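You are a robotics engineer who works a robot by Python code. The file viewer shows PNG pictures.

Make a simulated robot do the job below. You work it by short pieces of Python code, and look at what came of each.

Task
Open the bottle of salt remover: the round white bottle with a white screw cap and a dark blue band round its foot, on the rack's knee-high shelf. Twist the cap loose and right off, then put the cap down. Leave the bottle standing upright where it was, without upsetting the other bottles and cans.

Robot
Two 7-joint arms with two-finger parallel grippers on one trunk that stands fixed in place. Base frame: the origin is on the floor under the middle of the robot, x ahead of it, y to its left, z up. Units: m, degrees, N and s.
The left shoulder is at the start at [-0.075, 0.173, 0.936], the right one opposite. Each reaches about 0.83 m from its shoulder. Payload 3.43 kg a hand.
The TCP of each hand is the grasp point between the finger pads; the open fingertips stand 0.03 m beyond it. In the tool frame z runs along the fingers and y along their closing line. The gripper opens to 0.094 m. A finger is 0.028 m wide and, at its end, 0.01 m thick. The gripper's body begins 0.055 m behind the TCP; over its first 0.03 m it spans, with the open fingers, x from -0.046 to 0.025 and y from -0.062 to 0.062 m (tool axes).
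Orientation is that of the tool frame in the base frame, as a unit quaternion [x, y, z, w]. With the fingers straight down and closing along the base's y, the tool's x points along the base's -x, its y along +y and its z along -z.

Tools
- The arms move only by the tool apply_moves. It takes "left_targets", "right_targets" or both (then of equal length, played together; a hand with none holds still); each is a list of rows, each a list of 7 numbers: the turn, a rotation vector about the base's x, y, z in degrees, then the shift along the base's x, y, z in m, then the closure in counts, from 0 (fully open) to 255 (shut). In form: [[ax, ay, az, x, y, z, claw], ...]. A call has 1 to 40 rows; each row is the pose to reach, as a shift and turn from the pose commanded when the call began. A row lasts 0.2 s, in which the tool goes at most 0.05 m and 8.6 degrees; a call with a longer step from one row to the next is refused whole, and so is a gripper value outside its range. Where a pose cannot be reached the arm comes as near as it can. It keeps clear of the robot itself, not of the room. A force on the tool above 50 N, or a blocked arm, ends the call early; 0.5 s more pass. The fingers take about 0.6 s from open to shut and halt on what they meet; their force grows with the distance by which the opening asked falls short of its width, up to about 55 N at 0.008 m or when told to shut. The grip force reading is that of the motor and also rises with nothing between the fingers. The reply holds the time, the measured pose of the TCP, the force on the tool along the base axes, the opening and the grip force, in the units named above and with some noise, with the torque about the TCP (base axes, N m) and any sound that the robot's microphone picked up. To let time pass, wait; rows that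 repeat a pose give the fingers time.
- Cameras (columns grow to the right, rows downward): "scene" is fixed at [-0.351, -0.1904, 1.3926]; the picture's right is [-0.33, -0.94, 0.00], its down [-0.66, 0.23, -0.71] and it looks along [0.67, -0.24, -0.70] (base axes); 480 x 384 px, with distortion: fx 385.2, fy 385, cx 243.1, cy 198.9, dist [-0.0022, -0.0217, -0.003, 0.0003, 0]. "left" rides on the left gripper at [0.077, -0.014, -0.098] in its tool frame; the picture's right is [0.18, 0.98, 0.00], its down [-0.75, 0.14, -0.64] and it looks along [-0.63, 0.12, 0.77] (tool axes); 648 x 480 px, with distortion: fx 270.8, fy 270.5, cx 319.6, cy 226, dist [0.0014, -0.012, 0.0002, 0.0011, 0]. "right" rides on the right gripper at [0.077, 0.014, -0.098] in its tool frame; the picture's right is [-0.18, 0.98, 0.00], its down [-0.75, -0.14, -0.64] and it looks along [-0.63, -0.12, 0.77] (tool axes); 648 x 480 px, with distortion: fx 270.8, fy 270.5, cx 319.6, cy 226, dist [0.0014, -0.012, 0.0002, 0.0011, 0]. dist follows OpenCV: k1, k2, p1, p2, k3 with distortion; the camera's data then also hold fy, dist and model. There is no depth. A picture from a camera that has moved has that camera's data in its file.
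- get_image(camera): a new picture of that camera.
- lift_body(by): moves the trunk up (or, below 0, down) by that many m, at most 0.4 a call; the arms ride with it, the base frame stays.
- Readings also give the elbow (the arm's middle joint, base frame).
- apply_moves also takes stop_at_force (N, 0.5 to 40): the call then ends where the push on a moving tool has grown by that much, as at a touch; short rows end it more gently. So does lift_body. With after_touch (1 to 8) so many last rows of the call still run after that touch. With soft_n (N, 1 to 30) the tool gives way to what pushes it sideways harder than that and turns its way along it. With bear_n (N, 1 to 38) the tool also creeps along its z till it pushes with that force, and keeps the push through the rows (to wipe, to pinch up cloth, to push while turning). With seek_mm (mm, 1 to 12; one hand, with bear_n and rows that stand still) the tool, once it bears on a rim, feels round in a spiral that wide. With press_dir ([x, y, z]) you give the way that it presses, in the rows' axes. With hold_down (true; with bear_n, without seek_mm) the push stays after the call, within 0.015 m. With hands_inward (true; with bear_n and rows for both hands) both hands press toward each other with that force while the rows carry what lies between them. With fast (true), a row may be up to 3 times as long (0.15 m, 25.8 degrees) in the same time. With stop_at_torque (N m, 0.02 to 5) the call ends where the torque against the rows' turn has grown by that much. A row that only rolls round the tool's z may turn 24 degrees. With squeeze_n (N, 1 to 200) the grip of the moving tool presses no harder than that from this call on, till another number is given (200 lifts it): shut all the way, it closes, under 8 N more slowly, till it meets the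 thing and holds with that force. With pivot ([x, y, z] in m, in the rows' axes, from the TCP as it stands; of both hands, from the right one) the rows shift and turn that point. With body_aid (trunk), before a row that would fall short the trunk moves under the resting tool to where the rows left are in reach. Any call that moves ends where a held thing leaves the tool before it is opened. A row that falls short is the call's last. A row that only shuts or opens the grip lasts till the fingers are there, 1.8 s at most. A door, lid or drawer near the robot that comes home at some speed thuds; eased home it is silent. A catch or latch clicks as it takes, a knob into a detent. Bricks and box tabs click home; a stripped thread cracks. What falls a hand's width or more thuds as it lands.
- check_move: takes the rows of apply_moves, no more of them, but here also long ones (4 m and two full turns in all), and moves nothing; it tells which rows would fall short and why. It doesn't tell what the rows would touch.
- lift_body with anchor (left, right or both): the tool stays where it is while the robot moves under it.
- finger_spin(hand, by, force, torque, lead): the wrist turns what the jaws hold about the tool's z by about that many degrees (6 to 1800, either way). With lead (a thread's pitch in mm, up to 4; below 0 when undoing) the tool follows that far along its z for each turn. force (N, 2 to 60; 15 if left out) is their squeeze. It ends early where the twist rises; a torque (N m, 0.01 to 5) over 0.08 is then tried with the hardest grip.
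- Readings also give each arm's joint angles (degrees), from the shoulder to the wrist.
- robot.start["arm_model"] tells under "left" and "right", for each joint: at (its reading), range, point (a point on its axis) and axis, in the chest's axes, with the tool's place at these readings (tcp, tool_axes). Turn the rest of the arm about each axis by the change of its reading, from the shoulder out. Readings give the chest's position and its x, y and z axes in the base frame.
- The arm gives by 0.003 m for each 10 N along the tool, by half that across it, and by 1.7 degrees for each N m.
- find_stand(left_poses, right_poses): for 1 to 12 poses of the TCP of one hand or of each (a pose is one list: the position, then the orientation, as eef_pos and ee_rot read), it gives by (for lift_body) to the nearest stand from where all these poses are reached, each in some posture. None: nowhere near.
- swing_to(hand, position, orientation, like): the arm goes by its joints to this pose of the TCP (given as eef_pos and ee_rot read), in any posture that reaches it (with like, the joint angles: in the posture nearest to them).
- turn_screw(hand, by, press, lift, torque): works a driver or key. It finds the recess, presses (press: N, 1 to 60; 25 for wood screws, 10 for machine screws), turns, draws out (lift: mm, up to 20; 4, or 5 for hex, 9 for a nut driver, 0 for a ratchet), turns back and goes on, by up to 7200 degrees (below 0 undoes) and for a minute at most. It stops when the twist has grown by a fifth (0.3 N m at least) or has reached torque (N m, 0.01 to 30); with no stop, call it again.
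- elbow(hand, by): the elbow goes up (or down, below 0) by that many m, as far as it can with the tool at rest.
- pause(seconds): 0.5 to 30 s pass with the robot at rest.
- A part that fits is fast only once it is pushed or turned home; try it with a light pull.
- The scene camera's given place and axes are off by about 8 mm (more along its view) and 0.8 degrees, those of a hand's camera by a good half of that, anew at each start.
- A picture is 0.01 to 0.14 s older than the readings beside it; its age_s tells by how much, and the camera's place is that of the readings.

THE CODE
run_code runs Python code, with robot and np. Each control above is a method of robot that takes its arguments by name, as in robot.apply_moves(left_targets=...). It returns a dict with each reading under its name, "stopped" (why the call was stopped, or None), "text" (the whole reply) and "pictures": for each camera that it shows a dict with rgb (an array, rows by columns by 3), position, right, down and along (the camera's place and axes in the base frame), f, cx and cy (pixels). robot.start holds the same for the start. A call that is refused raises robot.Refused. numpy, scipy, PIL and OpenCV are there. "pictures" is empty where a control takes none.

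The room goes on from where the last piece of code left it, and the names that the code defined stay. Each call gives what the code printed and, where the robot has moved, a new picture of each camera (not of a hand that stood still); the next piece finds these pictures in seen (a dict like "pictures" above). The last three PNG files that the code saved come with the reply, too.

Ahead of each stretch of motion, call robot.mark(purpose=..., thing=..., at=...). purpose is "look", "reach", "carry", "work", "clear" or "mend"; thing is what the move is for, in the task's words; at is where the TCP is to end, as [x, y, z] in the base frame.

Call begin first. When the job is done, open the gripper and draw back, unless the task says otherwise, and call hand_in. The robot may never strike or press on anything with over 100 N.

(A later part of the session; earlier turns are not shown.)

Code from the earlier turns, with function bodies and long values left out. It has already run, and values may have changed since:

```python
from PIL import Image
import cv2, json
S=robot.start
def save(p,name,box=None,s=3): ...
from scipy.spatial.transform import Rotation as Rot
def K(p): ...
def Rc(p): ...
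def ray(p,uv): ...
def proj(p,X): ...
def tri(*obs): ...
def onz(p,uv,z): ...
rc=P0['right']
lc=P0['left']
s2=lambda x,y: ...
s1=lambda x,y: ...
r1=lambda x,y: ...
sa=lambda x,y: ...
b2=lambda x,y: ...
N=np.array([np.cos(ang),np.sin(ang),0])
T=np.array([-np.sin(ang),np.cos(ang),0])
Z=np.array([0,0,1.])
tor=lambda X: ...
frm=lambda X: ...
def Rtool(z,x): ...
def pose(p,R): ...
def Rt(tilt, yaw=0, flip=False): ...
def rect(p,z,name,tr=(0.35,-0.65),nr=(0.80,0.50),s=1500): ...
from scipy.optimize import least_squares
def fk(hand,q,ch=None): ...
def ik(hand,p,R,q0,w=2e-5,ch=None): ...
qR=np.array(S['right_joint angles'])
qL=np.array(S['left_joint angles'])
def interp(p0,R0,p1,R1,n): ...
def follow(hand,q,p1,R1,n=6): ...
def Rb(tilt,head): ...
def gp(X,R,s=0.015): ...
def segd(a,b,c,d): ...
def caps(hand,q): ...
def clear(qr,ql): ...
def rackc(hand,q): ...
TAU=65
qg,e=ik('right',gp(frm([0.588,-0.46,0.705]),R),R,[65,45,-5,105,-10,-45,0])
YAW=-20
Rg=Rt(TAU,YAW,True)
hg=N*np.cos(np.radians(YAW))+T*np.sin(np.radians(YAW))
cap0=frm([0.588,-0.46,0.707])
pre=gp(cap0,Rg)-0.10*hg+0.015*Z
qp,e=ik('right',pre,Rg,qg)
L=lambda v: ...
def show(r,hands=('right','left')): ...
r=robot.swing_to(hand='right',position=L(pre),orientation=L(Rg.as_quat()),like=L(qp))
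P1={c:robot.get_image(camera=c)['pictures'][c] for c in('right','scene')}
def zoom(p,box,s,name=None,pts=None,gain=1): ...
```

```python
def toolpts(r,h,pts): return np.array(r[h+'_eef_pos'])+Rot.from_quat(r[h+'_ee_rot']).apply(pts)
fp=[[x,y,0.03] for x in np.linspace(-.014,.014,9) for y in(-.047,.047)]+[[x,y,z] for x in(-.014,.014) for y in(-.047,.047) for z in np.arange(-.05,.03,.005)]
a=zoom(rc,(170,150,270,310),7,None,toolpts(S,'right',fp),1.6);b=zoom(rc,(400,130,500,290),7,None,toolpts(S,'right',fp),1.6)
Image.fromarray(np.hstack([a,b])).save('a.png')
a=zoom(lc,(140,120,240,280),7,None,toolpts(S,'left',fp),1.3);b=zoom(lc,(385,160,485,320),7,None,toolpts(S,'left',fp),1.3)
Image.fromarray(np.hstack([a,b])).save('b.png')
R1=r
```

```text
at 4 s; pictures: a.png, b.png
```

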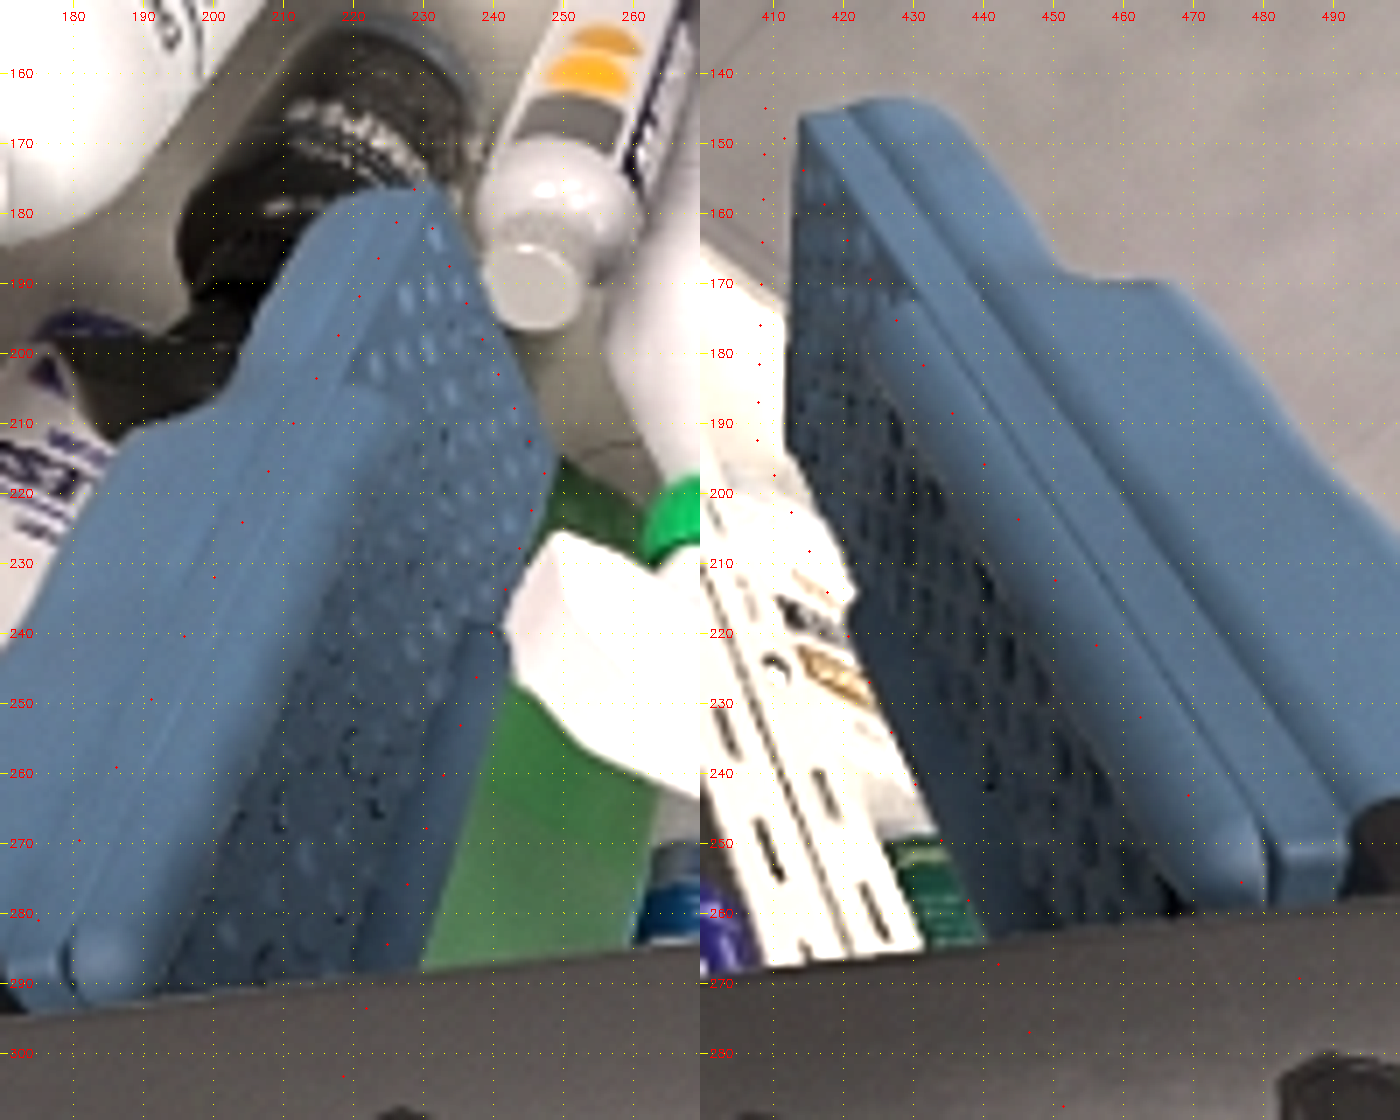

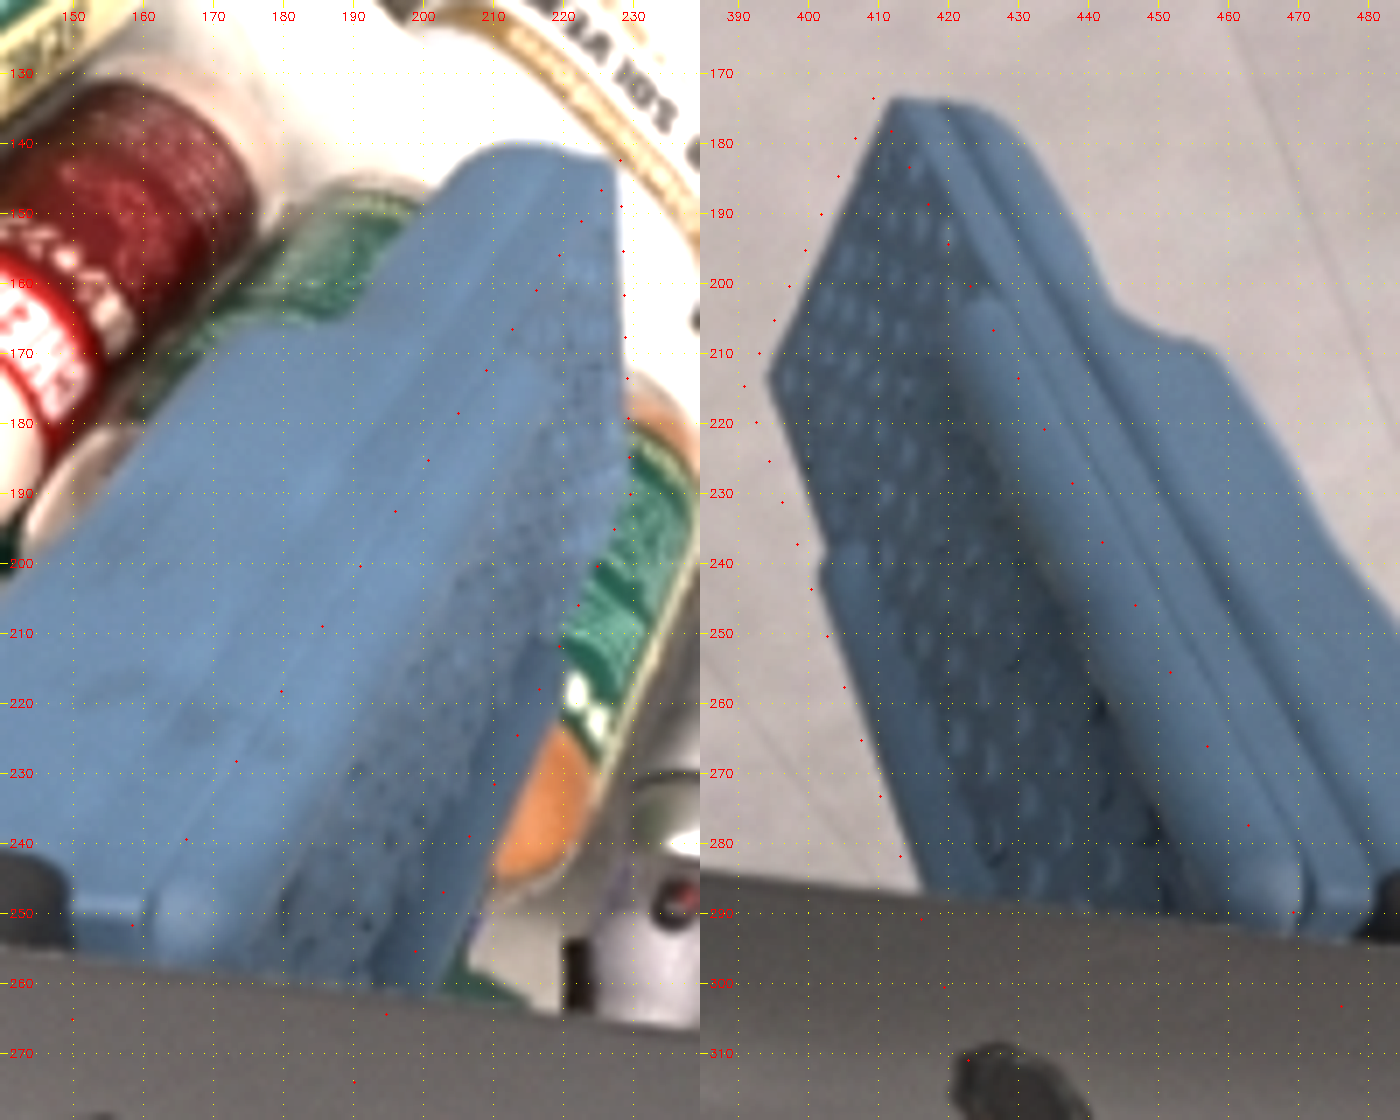

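```python
def corr(p,e):
    R=Rc(p);R2=R@Rot.from_rotvec(e[3:]).as_matrix()
    return {**p,'position':np.array(p['position'])+R@e[:3],'right':R2[:,0],'down':R2[:,1],'along':R2[:,2]}
def circ(c,r,n=360):
    a=np.linspace(0,2*np.pi,n,endpoint=False);return np.array(c)+r*np.stack([np.cos(a),np.sin(a),0*a],1)
def res_sil(p,uv,c,r):
    o,d=ray(p,uv);v=np.array(c[:2])-o[:2];h=d[:2]/np.linalg.norm(d[:2])
    dist=abs(v[0]*h[1]-v[1]*h[0]);rng=(v@h)/np.linalg.norm(d[:2]);return (dist-r)/rng*p['f']
def res_circ(p,uv,c,r):
    X=onz(p,uv,c[2]);return (np.linalg.norm(X-c)-r)/np.linalg.norm(X-p['position'])*p['f']
def near(p,c,r):
    v=np.array(p['position'])-c;v[2]=0;return np.array(c)+r*v/np.linalg.norm(v)
tipR=np.array([(231.5,176),(248.7,215.5),(413.7,146),(411.5,193)]);tipL=np.array([(227.3,142.5),(229,187),(412,173.5),(394.2,213.3)])
def tips(w,y): return [[w,-y,.03],[-w,-y,.03],[w,y,.03],[-w,y,.03]]
zb=lambda x,y:(30+x/7-.5,90+y/7-.5);za=lambda x,y:(220+x/7-.5,70+y/7-.5)
def F1(v):
    eR,eL=v[:6],v[6:12];w,y=v[12:14];c=v[14:17];rcap,rb=v[17:19];g=v[19:22];rg=v[22];zs=v[23]
    A=corr(rc,eR);B=corr(P1['right'],eR);o=[]
    o+=list(v[:3]/.003)+list(v[3:6]/.005)+list(v[6:9]/.003)+list(v[9:12]/.005)+[(w-.0137)/.0004,(y-.0475)/.0006]
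    o+=list((proj(A,toolpts(S,'right',tips(w,y)))-tipR).ravel()/.6)+list((proj(corr(lc,eL),toolpts(S,'left',tips(w,y)))-tipL).ravel()/.6)
    for uv in[(744,605),(805,563),(880,592),(938,668),(885,719),(800,690)]: o.append(res_circ(A,zb(*uv),c,rcap-.0007)/.6)
    for uv in[(72,430),(180,347),(350,407),(492,600),(410,690),(200,620)]: o.append(res_circ(A,zb(*uv),g,rg-.001)/.8)
    for uv in[(790,528),(965,655)]: o.append(res_sil(A,zb(*uv),c,rcap)/.6)
    for uv in[(900,322),(1080,178),(1190,515),(1290,352)]: o.append(res_sil(A,zb(*uv),c,rb)/.6)
    for uv in[(250,281),(640,68),(560,601),(720,465)]: o.append(res_sil(A,zb(*uv),g,rg)/.6)
    for uv in[(1190,129),(1270,175),(1322,265)]: o.append(res_circ(A,zb(*uv),np.r_[c[:2],zs+.003],rb)/.8)
    for uv in[(627,560),(647,690),(897,520),(910,650)]: o.append(res_sil(B,za(*uv),c,rcap)/.6)
    for uv in[(422,30),(445,180),(957,30),(966,180)]: o.append(res_sil(B,za(*uv),c,rb)/.6)
    for uv in[(40,330),(135,760),(547,660),(585,880)]: o.append(res_sil(B,za(*uv),g,rg)/.6)
    o.append((proj(B,near(B,c,rcap-.001))[0,1]-za(782,702)[1])/.6)
    o.append((proj(B,near(B,g,rg-.002))[0,1]-za(400,1006)[1])/.8)
    return np.array(o)
v0=np.r_[np.zeros(12),.0137,.0475,frm([.588,-.46,.707]),.0165,.029,frm([.588,-.525,.74]),.028,.52]
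f1=least_squares(F1,v0,x_scale=.001);v=f1.x;sd=np.sqrt(np.diag(np.linalg.inv(f1.jac.T@f1.jac)))
print(f1.fun.round(1));print('eR',v[:6],'eL',v[6:12],v[12:14]);print('cap',tor(v[14:17]),v[17:19],'green',tor(v[19:22]),v[22],'shelf',v[23]);print(sd)
eR,eL=v[:6],v[6:12];capT=v[14:17];rcap,rb=v[17:19];green=v[19:22];rg=v[22]
A=corr(rc,eR);B=corr(P1['right'],eR)
def zon(p,uv,c,r):
    o,d=ray(p,uv);X=near(p,np.array(c),r);return o[2]+d[2]*np.linalg.norm((X-o)[:2])/np.linalg.norm(d[:2])
print('cap bottom',zon(B,za(760,520),capT,rcap),'shoulder',zon(B,za(756,490),capT,.013))
for n,a,b in[('spray tail',r1(868,795),b2(1104,398)),('small top',r1(860,668),b2(1035,150)),('glass ring',r1(957,790),b2(1280,285))]:
    X,e=tri((A,a),(B,b));print(n,tor(X),e)
print(tor(onz(A,r1(165,0),v[23])),tor(onz(A,r1(1340,750),v[23])))
```

```text
[-0.6 -0.1 -0.1 -0.8  0.3 -2.  -0.1  0.1  0.4 -0.3 -0.3 -0.1 -0.6  0.1
 -0.2  0.5 -0.2 -0.2  0.1  0.9  0.4 -1.7  0.4 -1.4  0.1  1.8  0.  -0.2
 -0.6  0.  -0.3 -0.4 -1.3  0.4  0.1 -1.2  0.3  0.2  0.  -0.2  0.1 -0.3
  1.2 -0.5  0.2 -0.8  1.9 -1.5 -0.1  0.9  0.3  0.2  0.6 -0.2 -0.3  0.1
  0.3  0.8  0.  -0.3  0.4  0.7 -0.9 -0.8  0.1 -0.1 -0.2  0.  -0.1]
eR [-0.0017 -0.0004 -0.0002 -0.0041  0.0016 -0.0101] eL [-0.0004  0.0002  0.0012 -0.0016 -0.0017 -0.0006] [0.0135 0.0476]
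cap [ 0.5901 -0.4593  0.7115] [0.0161 0.0294] green [ 0.5888 -0.5229  0.7423] 0.028359168025848903 shelf 0.5291011406335121
[0.0007 0.0005 0.0011 0.003  0.0039 0.002  0.0008 0.0007 0.0012 0.0048
 0.0047 0.0029 0.0002 0.0004 0.0004 0.0014 0.0005 0.0002 0.0003 0.0004
 0.0015 0.0008 0.0003 0.0027]
cap bottom 0.6912520339662546 shoulder 0.6878720172094049
spray tail [ 0.5703 -0.3386  0.7312] [0.001, 0.001]
small top [ 0.5711 -0.3558  0.6634] [0.0004, 0.0004]
glass ring [ 0.5696 -0.3045  0.7069] [0.0012, 0.0012]
[ 0.5423 -0.6947  0.5291] [ 0.5534 -0.0781  0.5291]
at 4 s; pictures: none, as the robot has not moved
```

```python
def totool(r,h,o,d):
    R=Rot.from_quat(r[h+'_ee_rot']);return R.inv().apply(o-np.array(r[h+'_eef_pos'])),R.inv().apply(d)
for uv in[(421,144.5),(433,144),(440,151),(451,168),(466,170),(480,187),(499,206),(522,240),(425,170),(217,180),(202,206),(188,211),(171,241),(224,206),(492,250),(481,250)]:
    o,d=totool(S,'right',*ray(A,uv));print(uv,[(o+d*(x-o[0])/d[0])[1:].round(4).tolist() for x in(.0135,.011)])
```

```text
(421, 144.5) [[0.0513, 0.0309], [0.0528, 0.0359]]
(433, 144) [[0.0565, 0.0293], [0.0583, 0.0343]]
(440, 151) [[0.0572, 0.0212], [0.0589, 0.0259]]
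(451, 168) [[0.0564, 0.005], [0.0581, 0.0091]]
(466, 170) [[0.0611, 0.0018], [0.0631, 0.0057]]
(480, 187) [[0.0611, -0.0112], [0.063, -0.0078]]
(499, 206) [[0.0619, -0.0234], [0.0639, -0.0205]]
(522, 240) [[0.0605, -0.0398], [0.0624, -0.0376]]
(425, 170) [[0.0463, 0.0065], [0.0476, 0.0106]]
(217, 180) [[-0.0552, 0.0284], [-0.0579, 0.0333]]
(202, 206) [[-0.0553, 0.0047], [-0.0579, 0.0088]]
(188, 211) [[-0.0613, 0.0023], [-0.0643, 0.0062]]
(171, 241) [[-0.0605, -0.0181], [-0.0634, -0.015]]
(224, 206) [[-0.0435, 0.0019], [-0.0457, 0.0058]]
(492, 250) [[0.0511, -0.0423], [0.0526, -0.0401]]
(481, 250) [[0.0483, -0.0418], [0.0497, -0.0396]]
at 4 s; pictures: none, as the robot has not moved
```

```python
def handpts(op):
    P=[]
    for sg in(-1,1):
        for z in np.arange(-.055,.0301,.0025):
            th=np.interp(z,[.003,.007],[.0152,.0102])
            for x in np.linspace(-.014,.014,5):
                for y in(op/2,op/2+th): P.append([x,sg*y,z])
    for x in np.linspace(-.046,.025,8):
        for y in np.linspace(-.062,.062,13):
            for z in(-.055,-.07,-.085): P.append([x,y,z])
    return np.array(P)
def cylc(P,c,r):
    d=np.linalg.norm(P[:,:2]-c[:2],axis=1)-r;dz=np.maximum(P[:,2]-c[2],0);return np.where(dz>0,np.hypot(np.maximum(d,0),dz),d).min()
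for tl in(65,70,75):
  for s in(.017,.02):
    print(tl,s,[(yw,round(cylc(gp(capT-.002*Z,Rt(tl,yw,True),s)+Rt(tl,yw,True).apply(handpts(.0322)),green,rg),4)) for yw in(10,5,0,-5,-10,-15,-20)])
```

```text
65 0.017 [(10, np.float64(0.0027)), (5, np.float64(0.0036)), (0, np.float64(0.0045)), (-5, np.float64(0.0058)), (-10, np.float64(0.0075)), (-15, np.float64(0.0071)), (-20, np.float64(0.0056))]
65 0.02 [(10, np.float64(0.0027)), (5, np.float64(0.0037)), (0, np.float64(0.0051)), (-5, np.float64(0.0068)), (-10, np.float64(0.0082)), (-15, np.float64(0.0071)), (-20, np.float64(0.006))]
70 0.017 [(10, np.float64(0.0027)), (5, np.float64(0.0036)), (0, np.float64(0.0048)), (-5, np.float64(0.0064)), (-10, np.float64(0.0082)), (-15, np.float64(0.0071)), (-20, np.float64(0.0057))]
70 0.02 [(10, np.float64(0.0027)), (5, np.float64(0.0039)), (0, np.float64(0.0055)), (-5, np.float64(0.0075)), (-10, np.float64(0.0082)), (-15, np.float64(0.0071)), (-20, np.float64(0.0061))]
75 0.017 [(10, np.float64(0.0027)), (5, np.float64(0.0038)), (0, np.float64(0.0052)), (-5, np.float64(0.007)), (-10, np.float64(0.0082)), (-15, np.float64(0.0071)), (-20, np.float64(0.0058))]
75 0.02 [(10, np.float64(0.0027)), (5, np.float64(0.0042)), (0, np.float64(0.0061)), (-5, np.float64(0.0083)), (-10, np.float64(0.0082)), (-15, np.float64(0.0071)), (-20, np.float64(0.0063))]
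at 4 s; pictures: none, as the robot has not moved
```

```python
CMD={'right':(pre.copy(),Rg,0),'left':(np.array(S['left_eef_pos']),Rot.from_quat(S['left_ee_rot']),0)}
def rows(h,path):
    p0,R0,_=CMD[h];return [L(np.degrees((R*R0.inv()).as_rotvec()))+L(p-p0)+[float(c)] for p,R,c in path]
def seg(a,b,n,ease=True):
    p0,R0,c0=a;p1,R1,c1=b;rv=(R1*R0.inv()).as_rotvec();u=np.linspace(0,1,n+1)[1:]
    if ease: u=0.5*u+0.5*(3*u**2-2*u**3)
    return [(p0+(p1-p0)*s,Rot.from_rotvec(rv*s)*R0,c1) for s in u]
def go(right=None,left=None,quiet=False,**kw):
    a={}
    if right:a['right_targets']=rows('right',right)
    if left:a['left_targets']=rows('left',left)
    r=robot.apply_moves(**a,**kw)
    for h,pth in(('right',right),('left',left)):
        if pth: CMD[h]=pth[-1] if not r['stopped'] else (np.array(r[h+'_eef_pos']),Rot.from_quat(r[h+'_ee_rot']),pth[-1][2])
    if not quiet: show(r)
    return r
cnt=lambda op:round(255*(1-op/0.094))
def pic(c):
    p=robot.get_image(camera=c)['pictures'][c]
    return corr(p,eR) if c=='right' else corr(p,eL) if c=='left' else p
TAU=70;SS=.019;YAW=-10
Rg=Rt(TAU,YAW,True);hg=N*np.cos(np.radians(YAW))+T*np.sin(np.radians(YAW))
G=gp(capT-.0015*Z,Rg,SS)
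robot.mark(purpose='reach',thing='cap of the salt remover bottle',at=L(G))
r=go(right=seg(CMD['right'],(G-.04*hg,Rg,cnt(.040)),6));R2=r
C=pic('right')
model=np.vstack([circ(capT,rcap,40),circ(capT-.0203*Z,rcap,40),circ(green,rg,60),circ(capT-.07*Z,rb,60)])
zoom(C,(200,60,440,280),5,'a.png',model,1.3)
```

```text
t 5.1 stopped: None
right [ 0.0586 -0.695   0.7175] rack [ 0.5329 -0.45    0.7175] F [-0.5, -1.2, 0.6] T [0.03, 0.02, 0.0] open 0.0396 grip 0.0 q [77.5, 37.0, -6.6, 115.0, -30.8, -69.4, 14.2]
left [ 0.3607 -0.0354  0.9399] rack [0.2801 0.23   0.9399] F [0.1, -0.8, -0.7] T [-0.02, 0.02, -0.02] open 0.0942 grip 0.0 q [-36.4, 31.0, 0.6, 77.9, -23.2, 75.9, 41.8]
at 5 s; pictures: scene, right, a.png
```

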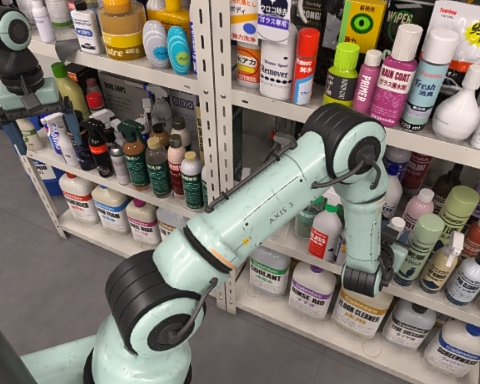

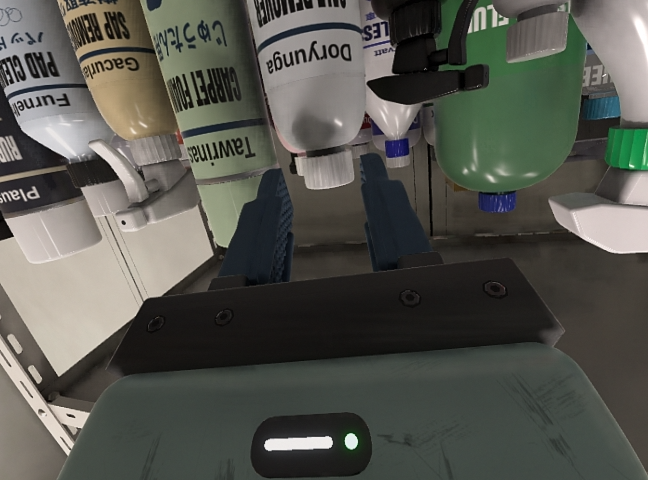

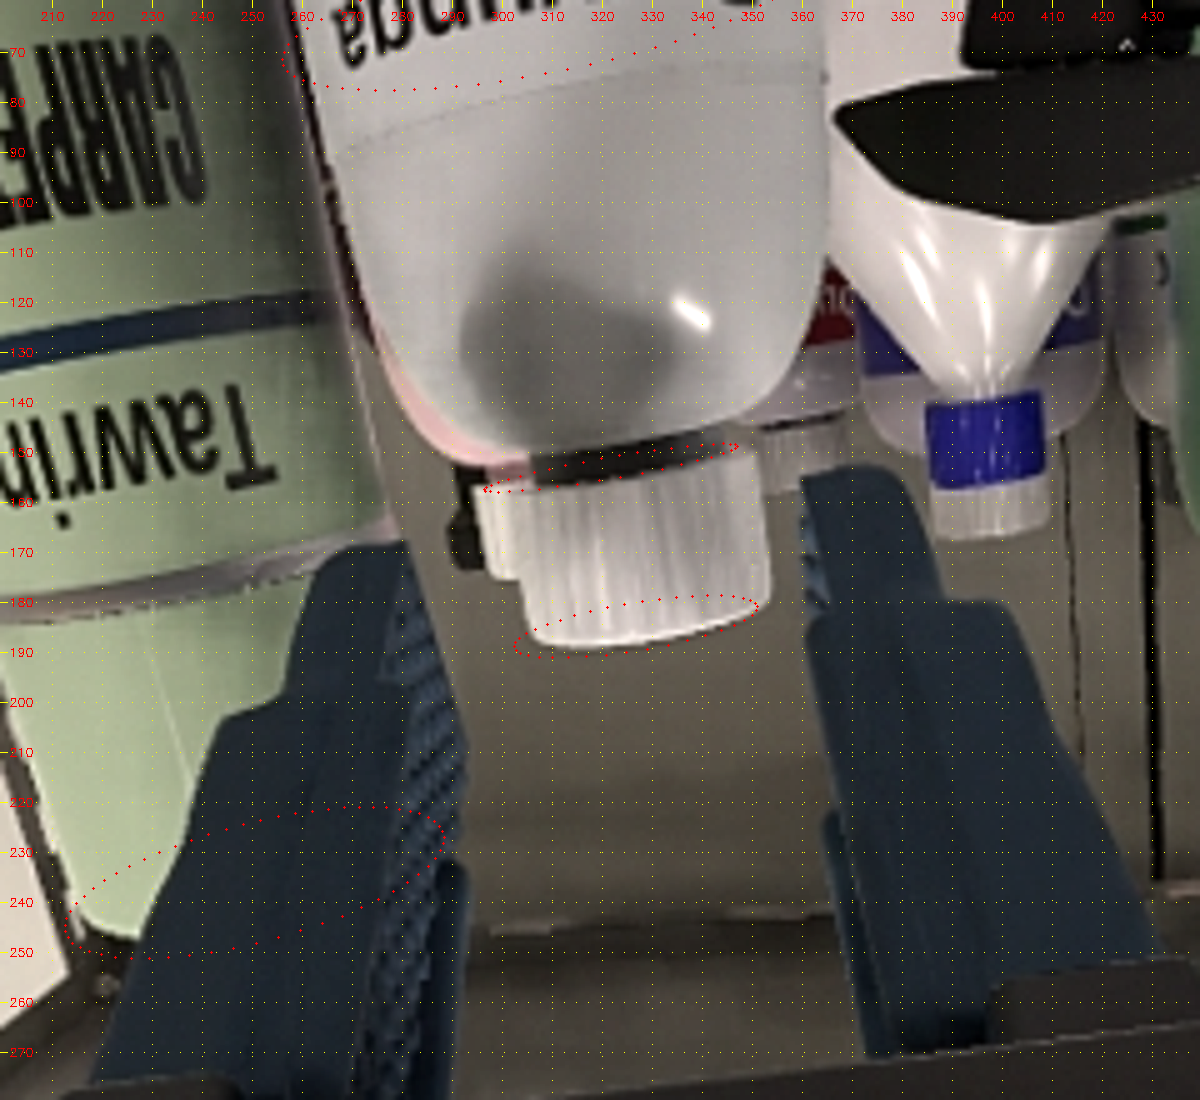

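```python
Craw=robot.get_image(camera='right');print(Craw.keys());Craw=Craw['pictures']['right']
zc=lambda x,y:(200+x/5-.5,60+y/5-.5)
print(np.abs(Craw['rgb'].astype(int)-C['rgb'])[140:195,295:360].mean(),Craw['position'],corr(Craw,eR)['position']-C['position'],corr(Craw,eR)['along']-C['along'])
def F2(v):
    c=v[14:17];rcap,rb=v[17:19];g=v[19:22];rg=v[22];Cc=corr(Craw,v[:6]);o=[]
    for uv in[(521,590),(527,625),(757,470),(771,580)]: o.append(res_sil(Cc,zc(*uv),c,rcap)/.5)
    for uv in[(300,60),(823,60)]: o.append(res_sil(Cc,zc(*uv),c,rb)/.8)
    o.append((proj(Cc,near(Cc,c,rcap-.001))[0,1]-zc(655,640)[1])/.5)
    o+=list((proj(Cc,toolpts(R2,'right',tips(v[12],v[13]-(.0939-.0396)/2)))[[0,1,2]]-np.array([zc(407,540),zc(468,757),zc(800,478)])).ravel()/.6)
    return np.r_[F1(v),o]
f2=least_squares(F2,v,x_scale=.001);v2=f2.x
print(f2.fun.round(1));print('eR',v2[:6],v2[12:14]);print('cap',tor(v2[14:17]),v2[17:19],'green',tor(v2[19:22]),v2[22],'shelf',v2[23])
Cc=corr(Craw,v2[:6]);print('cap bottom',zon(Cc,zc(635,472),v2[14:17],v2[17]))
o,d=ray(Cc,zc(645,590));X=o+d*np.linalg.norm(v2[14:17]-o);print('this view',tor(X))
```

```text
dict_keys(['stopped', 'text', 'taken', 'pictures'])
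3.0006526806526805 [ 0.0041 -0.5898  0.6778] [0. 0. 0.] [0. 0. 0.]
[-1.6  0.7 -0.2  1.2  3.4 -1.3 -0.1  0.   0.2 -0.5 -0.4 -0.1  0.2  0.3
  1.5 -2.7  1.4 -1.3  1.6 -2.7  1.2 -3.8  0.5 -2.1  0.3  2.6  0.1 -0.8
 -1.1  0.6 -0.1 -0.5 -1.6  0.3  0.2 -1.1  0.2  0.2 -0.3 -0.3  0.  -0.7
  1.3 -0.3  0.3 -0.7  2.3 -0.9  0.1  1.5  0.3  0.2  0.5 -0.3 -0.1  0.8
  1.   0.4 -0.4  0.4  1.   0.2 -1.4 -0.8 -0.1  0.1 -0.  -1.1 -0.1 -0.9
 -0.7  0.6  0.7  0.  -0.9  0.9 -1.7  4.5 -1.8  1.3 -2.4  4.2]
eR [-0.0048  0.0021 -0.0007  0.0059  0.0172 -0.0063] [0.0138 0.0477]
cap [ 0.5871 -0.457   0.7109] [0.0158 0.0291] green [ 0.5865 -0.52    0.7417] 0.02804704358396956 shelf 0.5239613525146343
cap bottom 0.6911477060141213
this view [ 0.5878 -0.4571  0.7072]
at 5 s; pictures: none, as the robot has not moved
```

```python
def camtool(r,h,p):
    R=Rot.from_quat(r[h+'_ee_rot']);return R.inv().apply(np.array(p['position'])-r[h+'_eef_pos']),R.inv().as_matrix()@Rc(p)
for rr,p in((S,rc),(R1,P1['right']),(R2,R2['pictures']['right']),(R2,Craw)):
    a,b=camtool(rr,'right',p);print(a,b[:,2],rr['right_ee_rot'])
print(Rg.as_quat())
CT={'right':camtool(S,'right',rc),'left':camtool(S,'left',lc)}
def toolfrom(p,h):
    R=Rot.from_matrix(Rc(p)@CT[h][1].T);return {h+'_eef_pos':np.array(p['position'])-R.apply(CT[h][0]),h+'_ee_rot':R.as_quat()}
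for i in range(3):
    tf=toolfrom(robot.get_image(camera='right')['pictures']['right'],'right');print(tor(tf['right_eef_pos']),np.degrees((Rot.from_quat(tf['right_ee_rot'])*Rg.inv()).as_rotvec()))
print('cmd',tor(CMD['right'][0]))
R2=toolfrom(Craw,'right')
f2=least_squares(F2,v,x_scale=.001);v2=f2.x
print(f2.fun.round(1));print('eR',v2[:6],v2[12:14]);print('cap',tor(v2[14:17]),v2[17:19],'green',tor(v2[19:22]),v2[22],'shelf',v2[23])
Cc=corr(Craw,v2[:6]);print('cap bottom',zon(Cc,zc(635,472),v2[14:17],v2[17]))
```

```text
Traceback (most recent call last):
  File "code19", line 4, in <module>
    for rr,p in((S,rc),(R1,P1['right']),(R2,R2['pictures']['right']),(R2,Craw)):
                                            ~~~~~~~~~~~~~~^^^^^^^^^
KeyError: 'right'
at 5 s; pictures: none, as the robot has not moved
```

```python
for rr,p in((S,rc),(R1,P1['right']),(R2,Craw)):
    a,b=camtool(rr,'right',p);print(a,b[:,2],rr['right_ee_rot'])
print(Rg.as_quat())
CT={'right':camtool(S,'right',rc),'left':camtool(S,'left',lc)}
def toolfrom(p,h):
    R=Rot.from_matrix(Rc(p)@CT[h][1].T);return {h+'_eef_pos':np.array(p['position'])-R.apply(CT[h][0]),h+'_ee_rot':R.as_quat()}
for i in range(3):
    tf=toolfrom(robot.get_image(camera='right')['pictures']['right'],'right');print(tor(tf['right_eef_pos']),np.degrees((Rot.from_quat(tf['right_ee_rot'])*Rg.inv()).as_rotvec()))
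print('cmd',tor(CMD['right'][0]))
R2=toolfrom(Craw,'right')
f2=least_squares(F2,v,x_scale=.001);v2=f2.x
print(f2.fun.round(1));print('eR',v2[:6],v2[12:14]);print('cap',tor(v2[14:17]),v2[17:19],'green',tor(v2[19:22]),v2[22],'shelf',v2[23])
Cc=corr(Craw,v2[:6]);print('cap bottom',zon(Cc,zc(635,472),v2[14:17],v2[17]))
```

```text
[ 0.076   0.0141 -0.0977] [-0.6302 -0.1191  0.7673] [0.0, 1.0, 0.0, 0.0]
[ 0.077   0.0141 -0.0975] [-0.6291 -0.1197  0.768 ] [0.454, 0.71, -0.289, 0.453]
[ 0.0776  0.0152 -0.0967] [-0.6303 -0.1175  0.7674] [0.38, 0.726, -0.265, 0.508]
[ 0.3782  0.7266 -0.2648  0.5088]
[ 0.5335 -0.4488  0.7156] [ 0.0528  0.0778 -0.1478]
[ 0.5335 -0.4488  0.7156] [ 0.0528  0.0778 -0.1478]
[ 0.5335 -0.4488  0.7156] [ 0.0528  0.0778 -0.1478]
cmd [ 0.5331 -0.4493  0.7165]
[-1.4  0.2 -0.1  0.4  3.2 -1.3 -0.1  0.   0.3 -0.4 -0.4 -0.1 -0.2  0.2
 -0.1  0.3 -0.2  0.8  0.7  0.5  0.3 -1.5  0.4 -1.8  0.2  2.2  0.1 -0.5
 -0.9  0.3  0.2 -0.3 -1.5  0.2  0.2 -1.   0.5  0.6 -0.1 -0.5 -0.1 -0.6
  1.6 -0.4  0.4 -0.8  2.5 -0.6  0.5  1.5  0.1  0.1  0.4 -0.3 -0.   0.9
  1.1  0.3 -0.5  0.5  1.1  0.1 -1.5 -1.1 -0.4  0.2  0.1 -1.5 -0.3 -1.1
 -0.9  0.6  0.8 -0.2 -0.9  1.2 -0.1  1.  -0.2 -2.4 -0.3  0.2]
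eR [-0.0042  0.0005 -0.0002  0.0022  0.0162 -0.0065] [0.0136 0.0476]
cap [ 0.5872 -0.4565  0.7103] [0.0158 0.029 ] green [ 0.5864 -0.5195  0.741 ] 0.027978474008220393 shelf 0.5240274640045773
cap bottom 0.6904934415857553
at 5 s; pictures: none, as the robot has not moved
```

```python
eR=0.5*(v2[:6]+v[:6])
capT=frm([0.5878,-0.4572,0.7112]);rcap=.016
G=gp(capT-.0015*Z,Rg,SS)
robot.mark(purpose='reach',thing='cap of the salt remover bottle',at=L(G))
r=go(right=seg(CMD['right'],(G,Rg,cnt(.040)),4),stop_at_force=4)
Draw=robot.get_image(camera='right')['pictures']['right'];D=corr(Draw,eR)
model=np.vstack([circ(capT,rcap,40),circ(capT-.02*Z,rcap,40)])
zoom(D,(220,100,420,280),6,'a.png',model,1.5)
```

```text
t 7.1 stopped: None
right [ 0.0812 -0.7232  0.7148] rack [ 0.5688 -0.454   0.7148] F [0.2, 0.1, -0.3] T [0.02, 0.01, 0.01] open 0.0396 grip 0.0 q [75.6, 38.4, -5.7, 107.9, -29.4, -63.5, 15.9]
left [ 0.3607 -0.0354  0.9399] rack [0.2801 0.23   0.9399] F [0.4, 0.0, -0.4] T [0.0, -0.01, -0.01] open 0.0942 grip 0.1 q [-36.4, 31.1, 0.6, 77.9, -23.2, 75.9, 41.8]
at 7 s; pictures: scene, right, a.png
```

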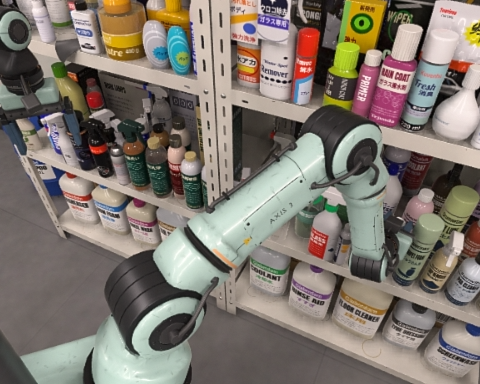

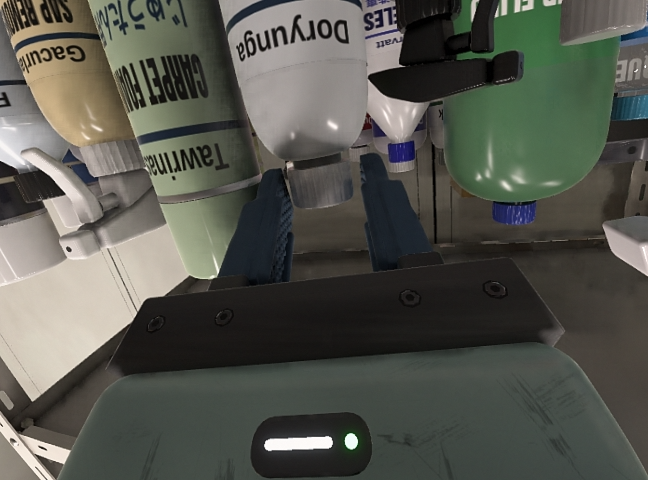

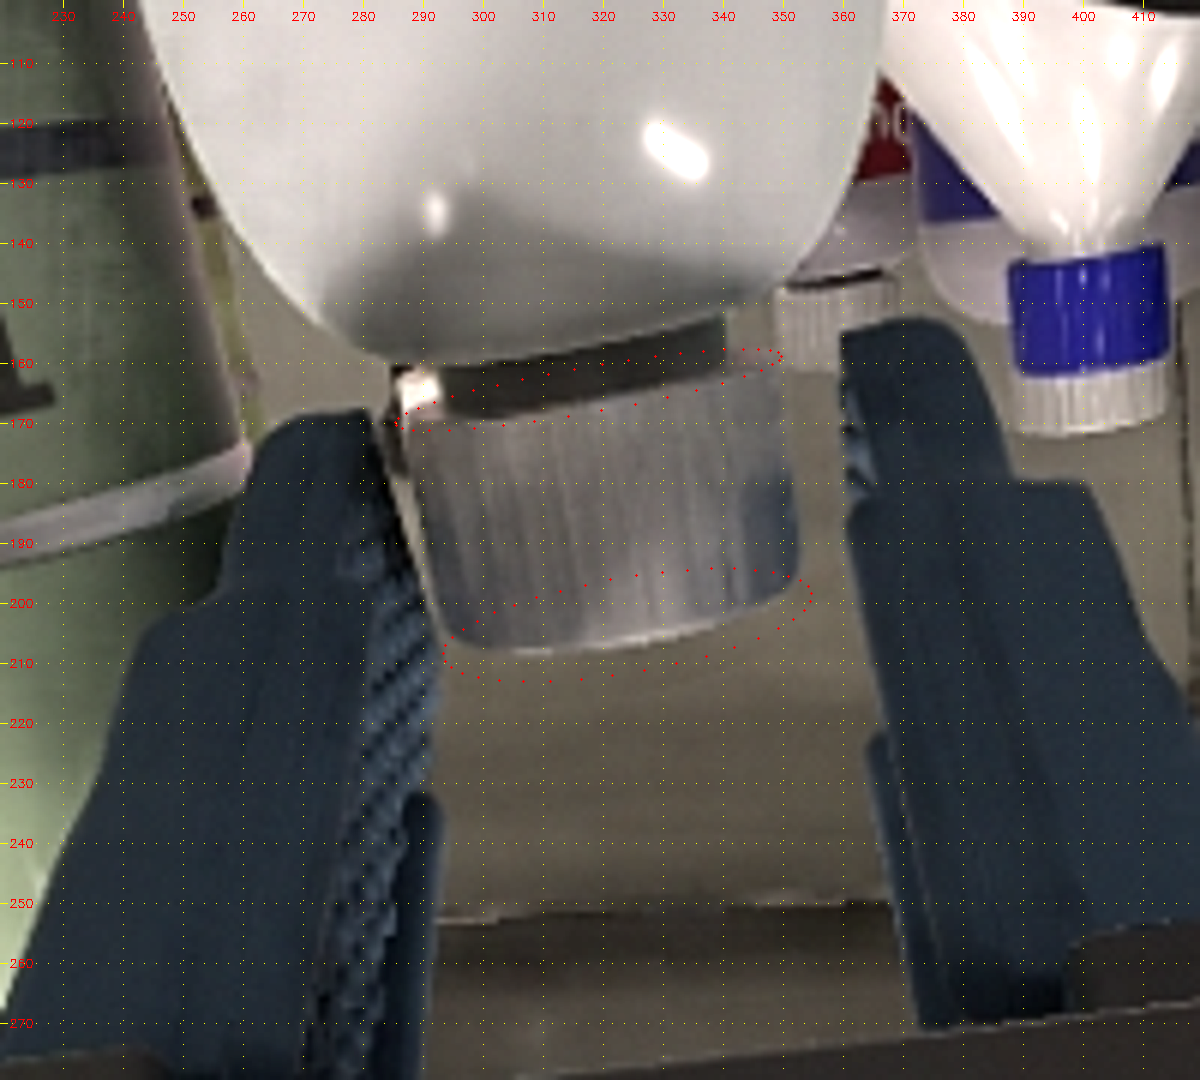

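```python
r=go(right=[(G,Rg,255)],squeeze_n=40);qr=np.array(r['right_joint angles']);Rgrip=r
for M in ([0.33,-0.05,0.70],[0.35,-0.03,0.70],[0.33,-0.05,0.67],[0.36,-0.06,0.68]):
    M=np.array(M);print('M',M,tor(M))
    for lh in(-60,-75,-90):
        RL=Rb(85,lh);ql,e=ik('left',gp(M-[0,0,0.115],RL,0.005),RL,[-35,75,-10,100,-20,-80,0]);print('  left',lh,ql.round(0),round(e,4))
        if lh==-75:qlk=ql
    q=qr
    for hd in (-15,0,30,60,90,105,120):
        R=Rb(TAU,hd);q,e,em=follow('right',q,gp(M,R),R,8 if hd==-15 else 4)
        print('  ',hd,q.round(0),round(e,3),round(em,3),'rack %.3f arms %.3f'%(rackc('right',q),clear(q,qlk)))
```

```text
t 7.6 stopped: None
right [ 0.0812 -0.7233  0.7148] rack [ 0.5689 -0.454   0.7148] F [-0.6, 0.5, -0.1] T [-0.05, 0.0, 0.0] open 0.0306 grip 28.0 q [75.6, 38.4, -5.7, 107.9, -29.4, -63.5, 15.9]
left [ 0.3607 -0.0354  0.9399] rack [0.2801 0.23   0.9399] F [0.8, -0.1, 0.3] T [-0.03, 0.01, 0.03] open 0.0942 grip 0.1 q [-36.4, 31.1, 0.6, 77.9, -23.2, 75.9, 41.8]
M [ 0.33 -0.05  0.7 ] [0.2687 0.198  0.7   ]
  left -60 [-19.  87. -30. 101. -44. -98.  -2.] 0.0
  left -75 [-18.  87. -36.  92. -59. -98.   5.] 0.0
  left -90 [ -18.   91.  -42.   79.  -69. -101.   13.] 0.0
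   -15 [  41.  110.   62.  133.  -26. -115.  -99.] 0.0 0.03 rack 0.184 arms 0.037
   0 [ 49. 102.  58. 139. -22. -98. -98.] 0.0 0.0 rack 0.154 arms 0.063
   30 [ 63.  81.  57. 141. -16. -52. -95.] 0.0 0.0 rack 0.115 arms 0.110
   60 [ 67.  73.  63. 126. -18.  -3. -93.] 0.0 0.0 rack 0.110 arms 0.134
   90 [ 58.  74.  66. 103. -19.  41. -99.] 0.0 0.0 rack 0.076 arms 0.146
   105 [  50.   75.   65.   89.  -20.   60. -103.] 0.0 0.0 rack 0.054 arms 0.147
   120 [  40.   78.   63.   75.  -21.   79. -107.] 0.0 0.0 rack 0.034 arms 0.146
M [ 0.35 -0.03  0.7 ] [0.2687 0.2263 0.7   ]
  left -60 [-17.  86. -31.  98. -47. -97.   1.] 0.0
  left -75 [-16.  87. -37.  87. -60. -98.   8.] 0.0
  left -90 [ -15.   91.  -43.   74.  -70. -102.   16.] 0.0
   -15 [  37.  111.   64.  127.  -24. -113.  -98.] 0.0 0.024 rack 0.189 arms 0.029
   0 [ 45. 103.  61. 135. -19. -97. -99.] 0.0 0.0 rack 0.157 arms 0.056
   30 [ 58.  84.  60. 137. -12. -53. -97.] 0.0 0.0 rack 0.114 arms 0.104
   60 [ 61.  73.  62. 123. -13.  -4. -97.] 0.0 0.0 rack 0.103 arms 0.134
   90 [  52.   73.   63.   99.  -14.   40. -101.] 0.0 0.0 rack 0.073 arms 0.146
   105 [  44.   75.   62.   84.  -16.   60. -104.] 0.0 0.0 rack 0.054 arms 0.147
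   120 [  34.   78.   60.   68.  -18.   80. -109.] 0.0 0.0 rack 0.034 arms 0.146
M [ 0.33 -0.05  0.67] [0.2687 0.198  0.67  ]
  left -60 [-17.  91. -30.  95. -43. -98.  -1.] 0.0
  left -75 [-16.  93. -36.  85. -57. -98.   6.] 0.0
  left -90 [ -16.   96.  -42.   72.  -67. -101.   14.] 0.0
   -15 [  40.  107.   56.  129.  -24. -114.  -90.] 0.0 0.018 rack 0.174 arms 0.036
   0 [ 47.  98.  51. 136. -22. -97. -89.] 0.0 0.0 rack 0.142 arms 0.062
   30 [ 57.  77.  48. 137. -25. -54. -82.] 0.0 0.0 rack 0.104 arms 0.109
   60 [ 67.  77.  60. 123. -39.  -2. -77.] 0.0 0.0 rack 0.115 arms 0.134
   90 [ 60.  84.  71. 100. -34.  45. -91.] 0.0 0.0 rack 0.087 arms 0.146
   105 [ 52.  85.  71.  86. -32.  64. -97.] 0.0 0.0 rack 0.054 arms 0.147
   120 [  41.   86.   71.   71.  -32.   82. -104.] 0.0 0.0 rack 0.034 arms 0.146
M [ 0.36 -0.06  0.68] [0.297  0.2121 0.68  ]
  left -60 [-18.  90. -29.  91. -43. -93.   2.] 0.0
  left -75 [-17.  91. -36.  81. -57. -94.  10.] 0.0
  left -90 [-15.  96. -42.  66. -67. -98.  20.] 0.0
   -15 [  13.   74.   35.  127.   16. -111.  -44.] 0.0 0.011 rack 0.142 arms 0.034
   0 [ 16.  66.  27. 133.   3. -98. -45.] 0.0 0.0 rack 0.127 arms 0.064
   30 [ 23.  53.  16. 133. -31. -67. -39.] 0.0 0.0 rack 0.112 arms 0.113
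   60 [ 25.  48.  11. 118. -81. -47.  -7.] 0.0 0.0 rack 0.107 arms 0.134
   90 [  14.   53.   -1.   93. -122.  -64.   25.] 0.0 0.0 rack 0.059 arms 0.146
   105 [  10.   59.   -4.   78. -134.  -76.   33.] 0.0 0.0 rack 0.026 arms 0.147
   120 [   7.   66.   -5.   61. -143.  -91.   36.] 0.0 0.0 rack 0.005 arms 0.146
at 8 s; pictures: scene, right
```

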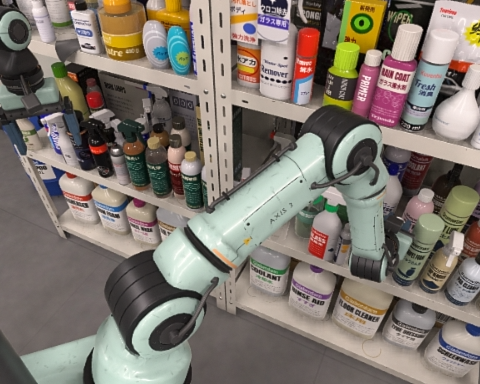

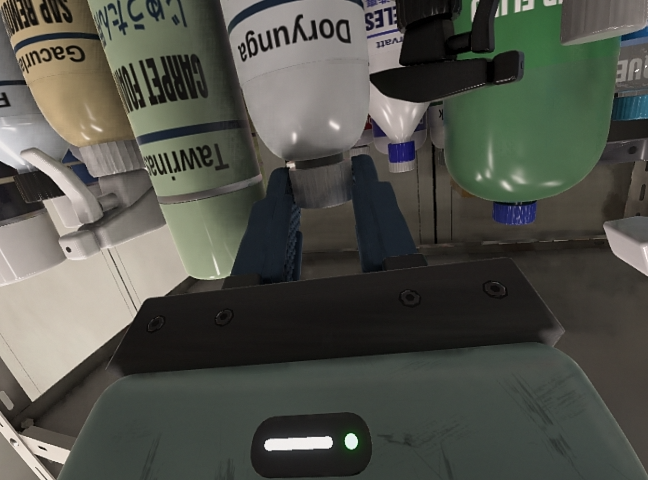

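```python
from scipy.interpolate import PchipInterpolator,CubicSpline
M=np.array([0.34,-0.045,0.68]);H0=-5;LH=-70
RL=Rb(85,LH);PL=gp(M-.095*Z,RL,-.004);hl=np.array([np.cos(np.radians(LH)),np.sin(np.radians(LH)),0])
ql,e=ik('left',PL,RL,[-25,80,-25,95,-45,-90,0]);print(ql.round(0),e)
for s in np.linspace(0,1,7):
    q=qL+(ql-qL)*s;p,R,P=fk('left',q);print(p,tor(p),round(clear(qr,q),3))
X0=capT-.0015*Z
def spl(W,Hs,ts,c,tau=None,s=None):
    W=np.array(W);f=PchipInterpolator(ts,tor(W));g=PchipInterpolator(ts,Hs);out=[]
    for t in range(1,int(ts[-1])+1):
        R=Rb(tau or TAU,float(g(t)));out.append((gp(frm(f(t)),R,SS if s is None else s),R,c))
    return out
W=[X0,X0+frm([0,.002,.012]),X0+frm([-.045,.006,.018]),frm([.48,-.42,.725]),frm([.47,-.25,.70]),frm([.455,-.03,.685]),M+.11*hl,M+.04*hl,M]
ts=[0,2,5,8,13,19,25,28,31];Hs=[-55,-55,-55,-52,-34,-15,H0,H0,H0]
carry=spl(W,Hs,ts,255)
def sim(hand,q,path,other,every=2):
    pp=CMD[hand][0]
    for i,(p,R,c) in enumerate(path):
        q,e=ik(hand,p,R,q)
        if i%every==0 or i==len(path)-1: print(i,tor(p),'step %.3f'%np.linalg.norm(p-pp),q.round(0),round(e,3),'rack %.3f arms %.3f'%(rackc(hand,q),clear(q,other) if hand=='right' else clear(other,q)))
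        pp=p
    return q
q=sim('right',qr,carry,ql)
print(robot.check_move(right_targets=rows('right',carry+[(gp(M,Rb(TAU,h),SS),Rb(TAU,h),255) for h in range(10,116,15)]))['text'])
```

```text
[-17.  86. -32.  92. -55. -95.   3.] 2.6861535108175748e-06
[ 0.3622 -0.0347  0.9392] [0.2807 0.2315 0.9392] 0.216
[ 0.4437 -0.0497  0.8406] [0.3489 0.2786 0.8406] 0.214
[ 0.4954 -0.0575  0.7549] [0.391  0.3096 0.7549] 0.211
[ 0.509  -0.0652  0.683 ] [0.406  0.3138 0.683 ] 0.209
[ 0.4823 -0.0715  0.627 ] [0.3916 0.2905 0.627 ] 0.208
[ 0.4214 -0.0691  0.5925] [0.3468 0.2491 0.5925] 0.207
[ 0.3414 -0.0487  0.5847] [0.2758 0.2069 0.5847] 0.207
0 [ 0.5702 -0.4532  0.7233] step 0.007 [ 76.  37.  -6. 108. -30. -63.  16.] 0.0 rack 0.121 arms 0.207
2 [ 0.5624 -0.4511  0.7311] step 0.008 [ 76.  35.  -6. 111. -30. -64.  16.] 0.0 rack 0.129 arms 0.207
4 [ 0.5252 -0.4481  0.7342] step 0.020 [ 78.  34.  -7. 118. -32. -70.  15.] 0.0 rack 0.155 arms 0.207
6 [ 0.4765 -0.4317  0.7328] step 0.028 [ 80.  33.  -8. 127. -35. -78.  11.] 0.0 rack 0.176 arms 0.207
8 [ 0.459  -0.3967  0.7285] step 0.022 [ 79.  34.  -8. 132. -37. -83.   7.] 0.0 rack 0.175 arms 0.207
10 [ 0.4554 -0.3288  0.717 ] step 0.037 [ 75.  35.  -6. 137. -38. -87.  -1.] 0.0 rack 0.162 arms 0.207
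12 [ 0.4525 -0.2534  0.7065] step 0.037 [ 69.  38.  -3. 141. -37. -90.  -8.] 0.0 rack 0.146 arms 0.207
14 [ 0.449  -0.1823  0.7002] step 0.036 [ 62.  40.   0. 143. -34. -90. -15.] 0.0 rack 0.131 arms 0.207
16 [ 0.4454 -0.1092  0.695 ] step 0.037 [ 55.  42.   5. 143. -29. -90. -21.] 0.0 rack 0.117 arms 0.207
18 [ 0.4395 -0.0389  0.6915] step 0.035 [ 47.  45.  10. 142. -23. -88. -25.] 0.0 rack 0.108 arms 0.207
20 [0.4226 0.0337 0.6891] step 0.039 [ 39.  48.  15. 140. -15. -88. -30.] 0.0 rack 0.102 arms 0.207
22 [0.3928 0.1038 0.6872] step 0.037 [ 31.  53.  19. 137.  -7. -89. -35.] 0.0 rack 0.103 arms 0.165
24 [0.3583 0.1506 0.6865] step 0.026 [ 24.  58.  23. 135.  -1. -92. -39.] 0.0 rack 0.109 arms 0.113
26 [0.3143 0.1725 0.6865] step 0.025 [  19.   64.   26.  135.    4. -100.  -41.] 0.0 rack 0.120 arms 0.080
28 [0.2803 0.187  0.6865] step 0.016 [  15.   68.   28.  135.    7. -106.  -42.] 0.0 rack 0.132 arms 0.063
30 [0.2586 0.1971 0.6865] step 0.010 [  12.   71.   29.  134.   10. -109.  -43.] 0.0 rack 0.142 arms 0.056
every row is in reach
at 8 s; pictures: scene
```

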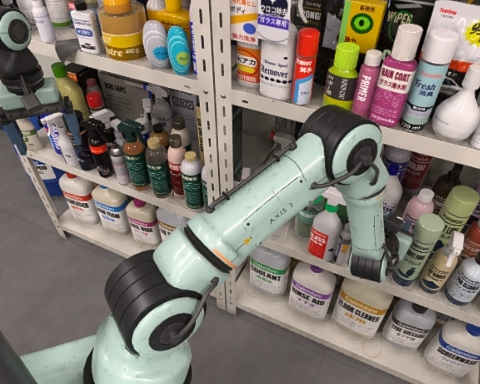

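```python
robot.mark(purpose='reach',thing='body of the salt remover bottle',at=L(PL))
r=robot.swing_to(hand='left',position=L(PL),orientation=L(RL.as_quat()),like=L(ql));show(r)
CMD['left']=(PL,RL,0)
if not r['stopped']:
    robot.mark(purpose='carry',thing='bottle of salt remover',at=L(carry[-1][0]))
    r=go(right=spl(W[:7],Hs[:7],[0,2,5,8,13,19,26],255))
```

```text
t 11.9 stopped: None
right [ 0.0811 -0.7235  0.7148] rack [ 0.5689 -0.4542  0.7148] F [-1.1, 0.3, 0.4] T [-0.02, 0.03, -0.02] open 0.0306 grip 32.5 q [75.6, 38.5, -5.7, 107.8, -29.3, -63.6, 15.9]
left [ 0.3408 -0.0482  0.5847] rack [0.2751 0.2069 0.5847] F [0.1, 0.3, 0.2] T [-0.02, -0.01, -0.03] open 0.0942 grip 0.1 q [-15.3, 85.6, -30.1, 91.7, -57.5, -93.2, 2.4]
t 17.7 stopped: None
right [ 0.359  -0.1456  0.6855] rack [0.3568 0.1509 0.6855] F [-0.6, 0.3, -3.6] T [0.04, 0.09, 0.03] open 0.0306 grip 32.6 q [23.8, 58.3, 22.8, 134.7, -0.5, -92.6, -38.9]
left [ 0.3408 -0.0484  0.5846] rack [0.2752 0.2068 0.5846] F [0.4, 0.6, 0.3] T [-0.05, -0.01, -0.02] open 0.0942 grip 0.1 q [-15.4, 85.5, -30.1, 91.8, -57.5, -93.2, 2.4]
at 18 s; pictures: scene, right, left
```

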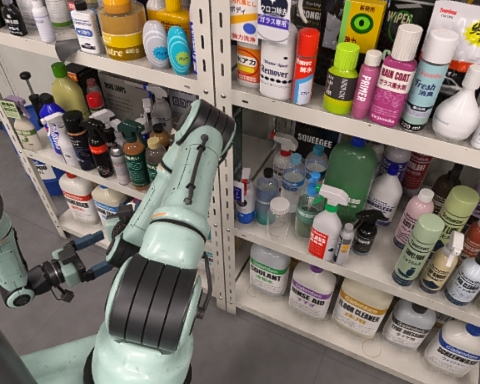

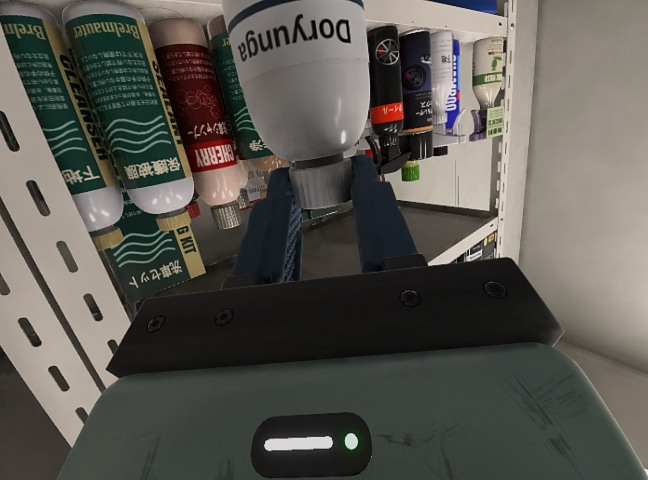

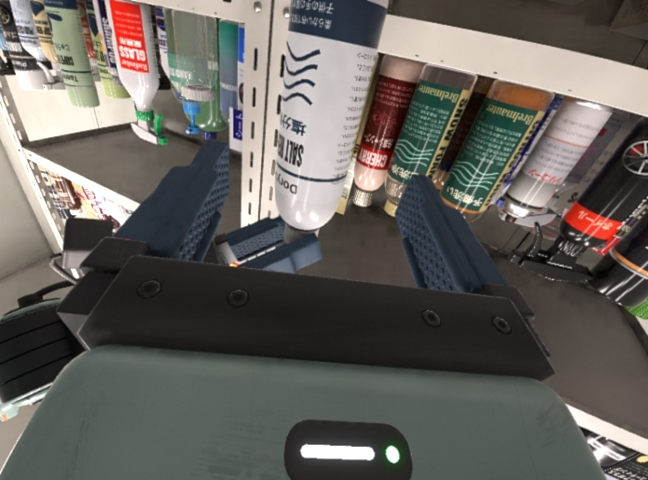

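```python
E=pic('left');P2={'scene':pic('scene'),'left':E,'right':pic('right')}
Xc=M+.11*hl
model=np.vstack([circ(Xc-h*Z,.029,60) for h in(.05,.08,.11,.14,.17)]+[circ(Xc,.016,30),circ(Xc-.0185*Z,.016,30),toolpts(r,'right',[[x,y,z] for x in(-.014,.014) for y in(-.0155,.0155,-.025,.025) for z in(.03,.025,.02)])])
zoom(E,(200,0,420,280),4,'a.png',model);zoom(E,(240,190,350,280),10,'b.png',model,1.2)
```

```text
at 18 s; pictures: a.png, b.png
```

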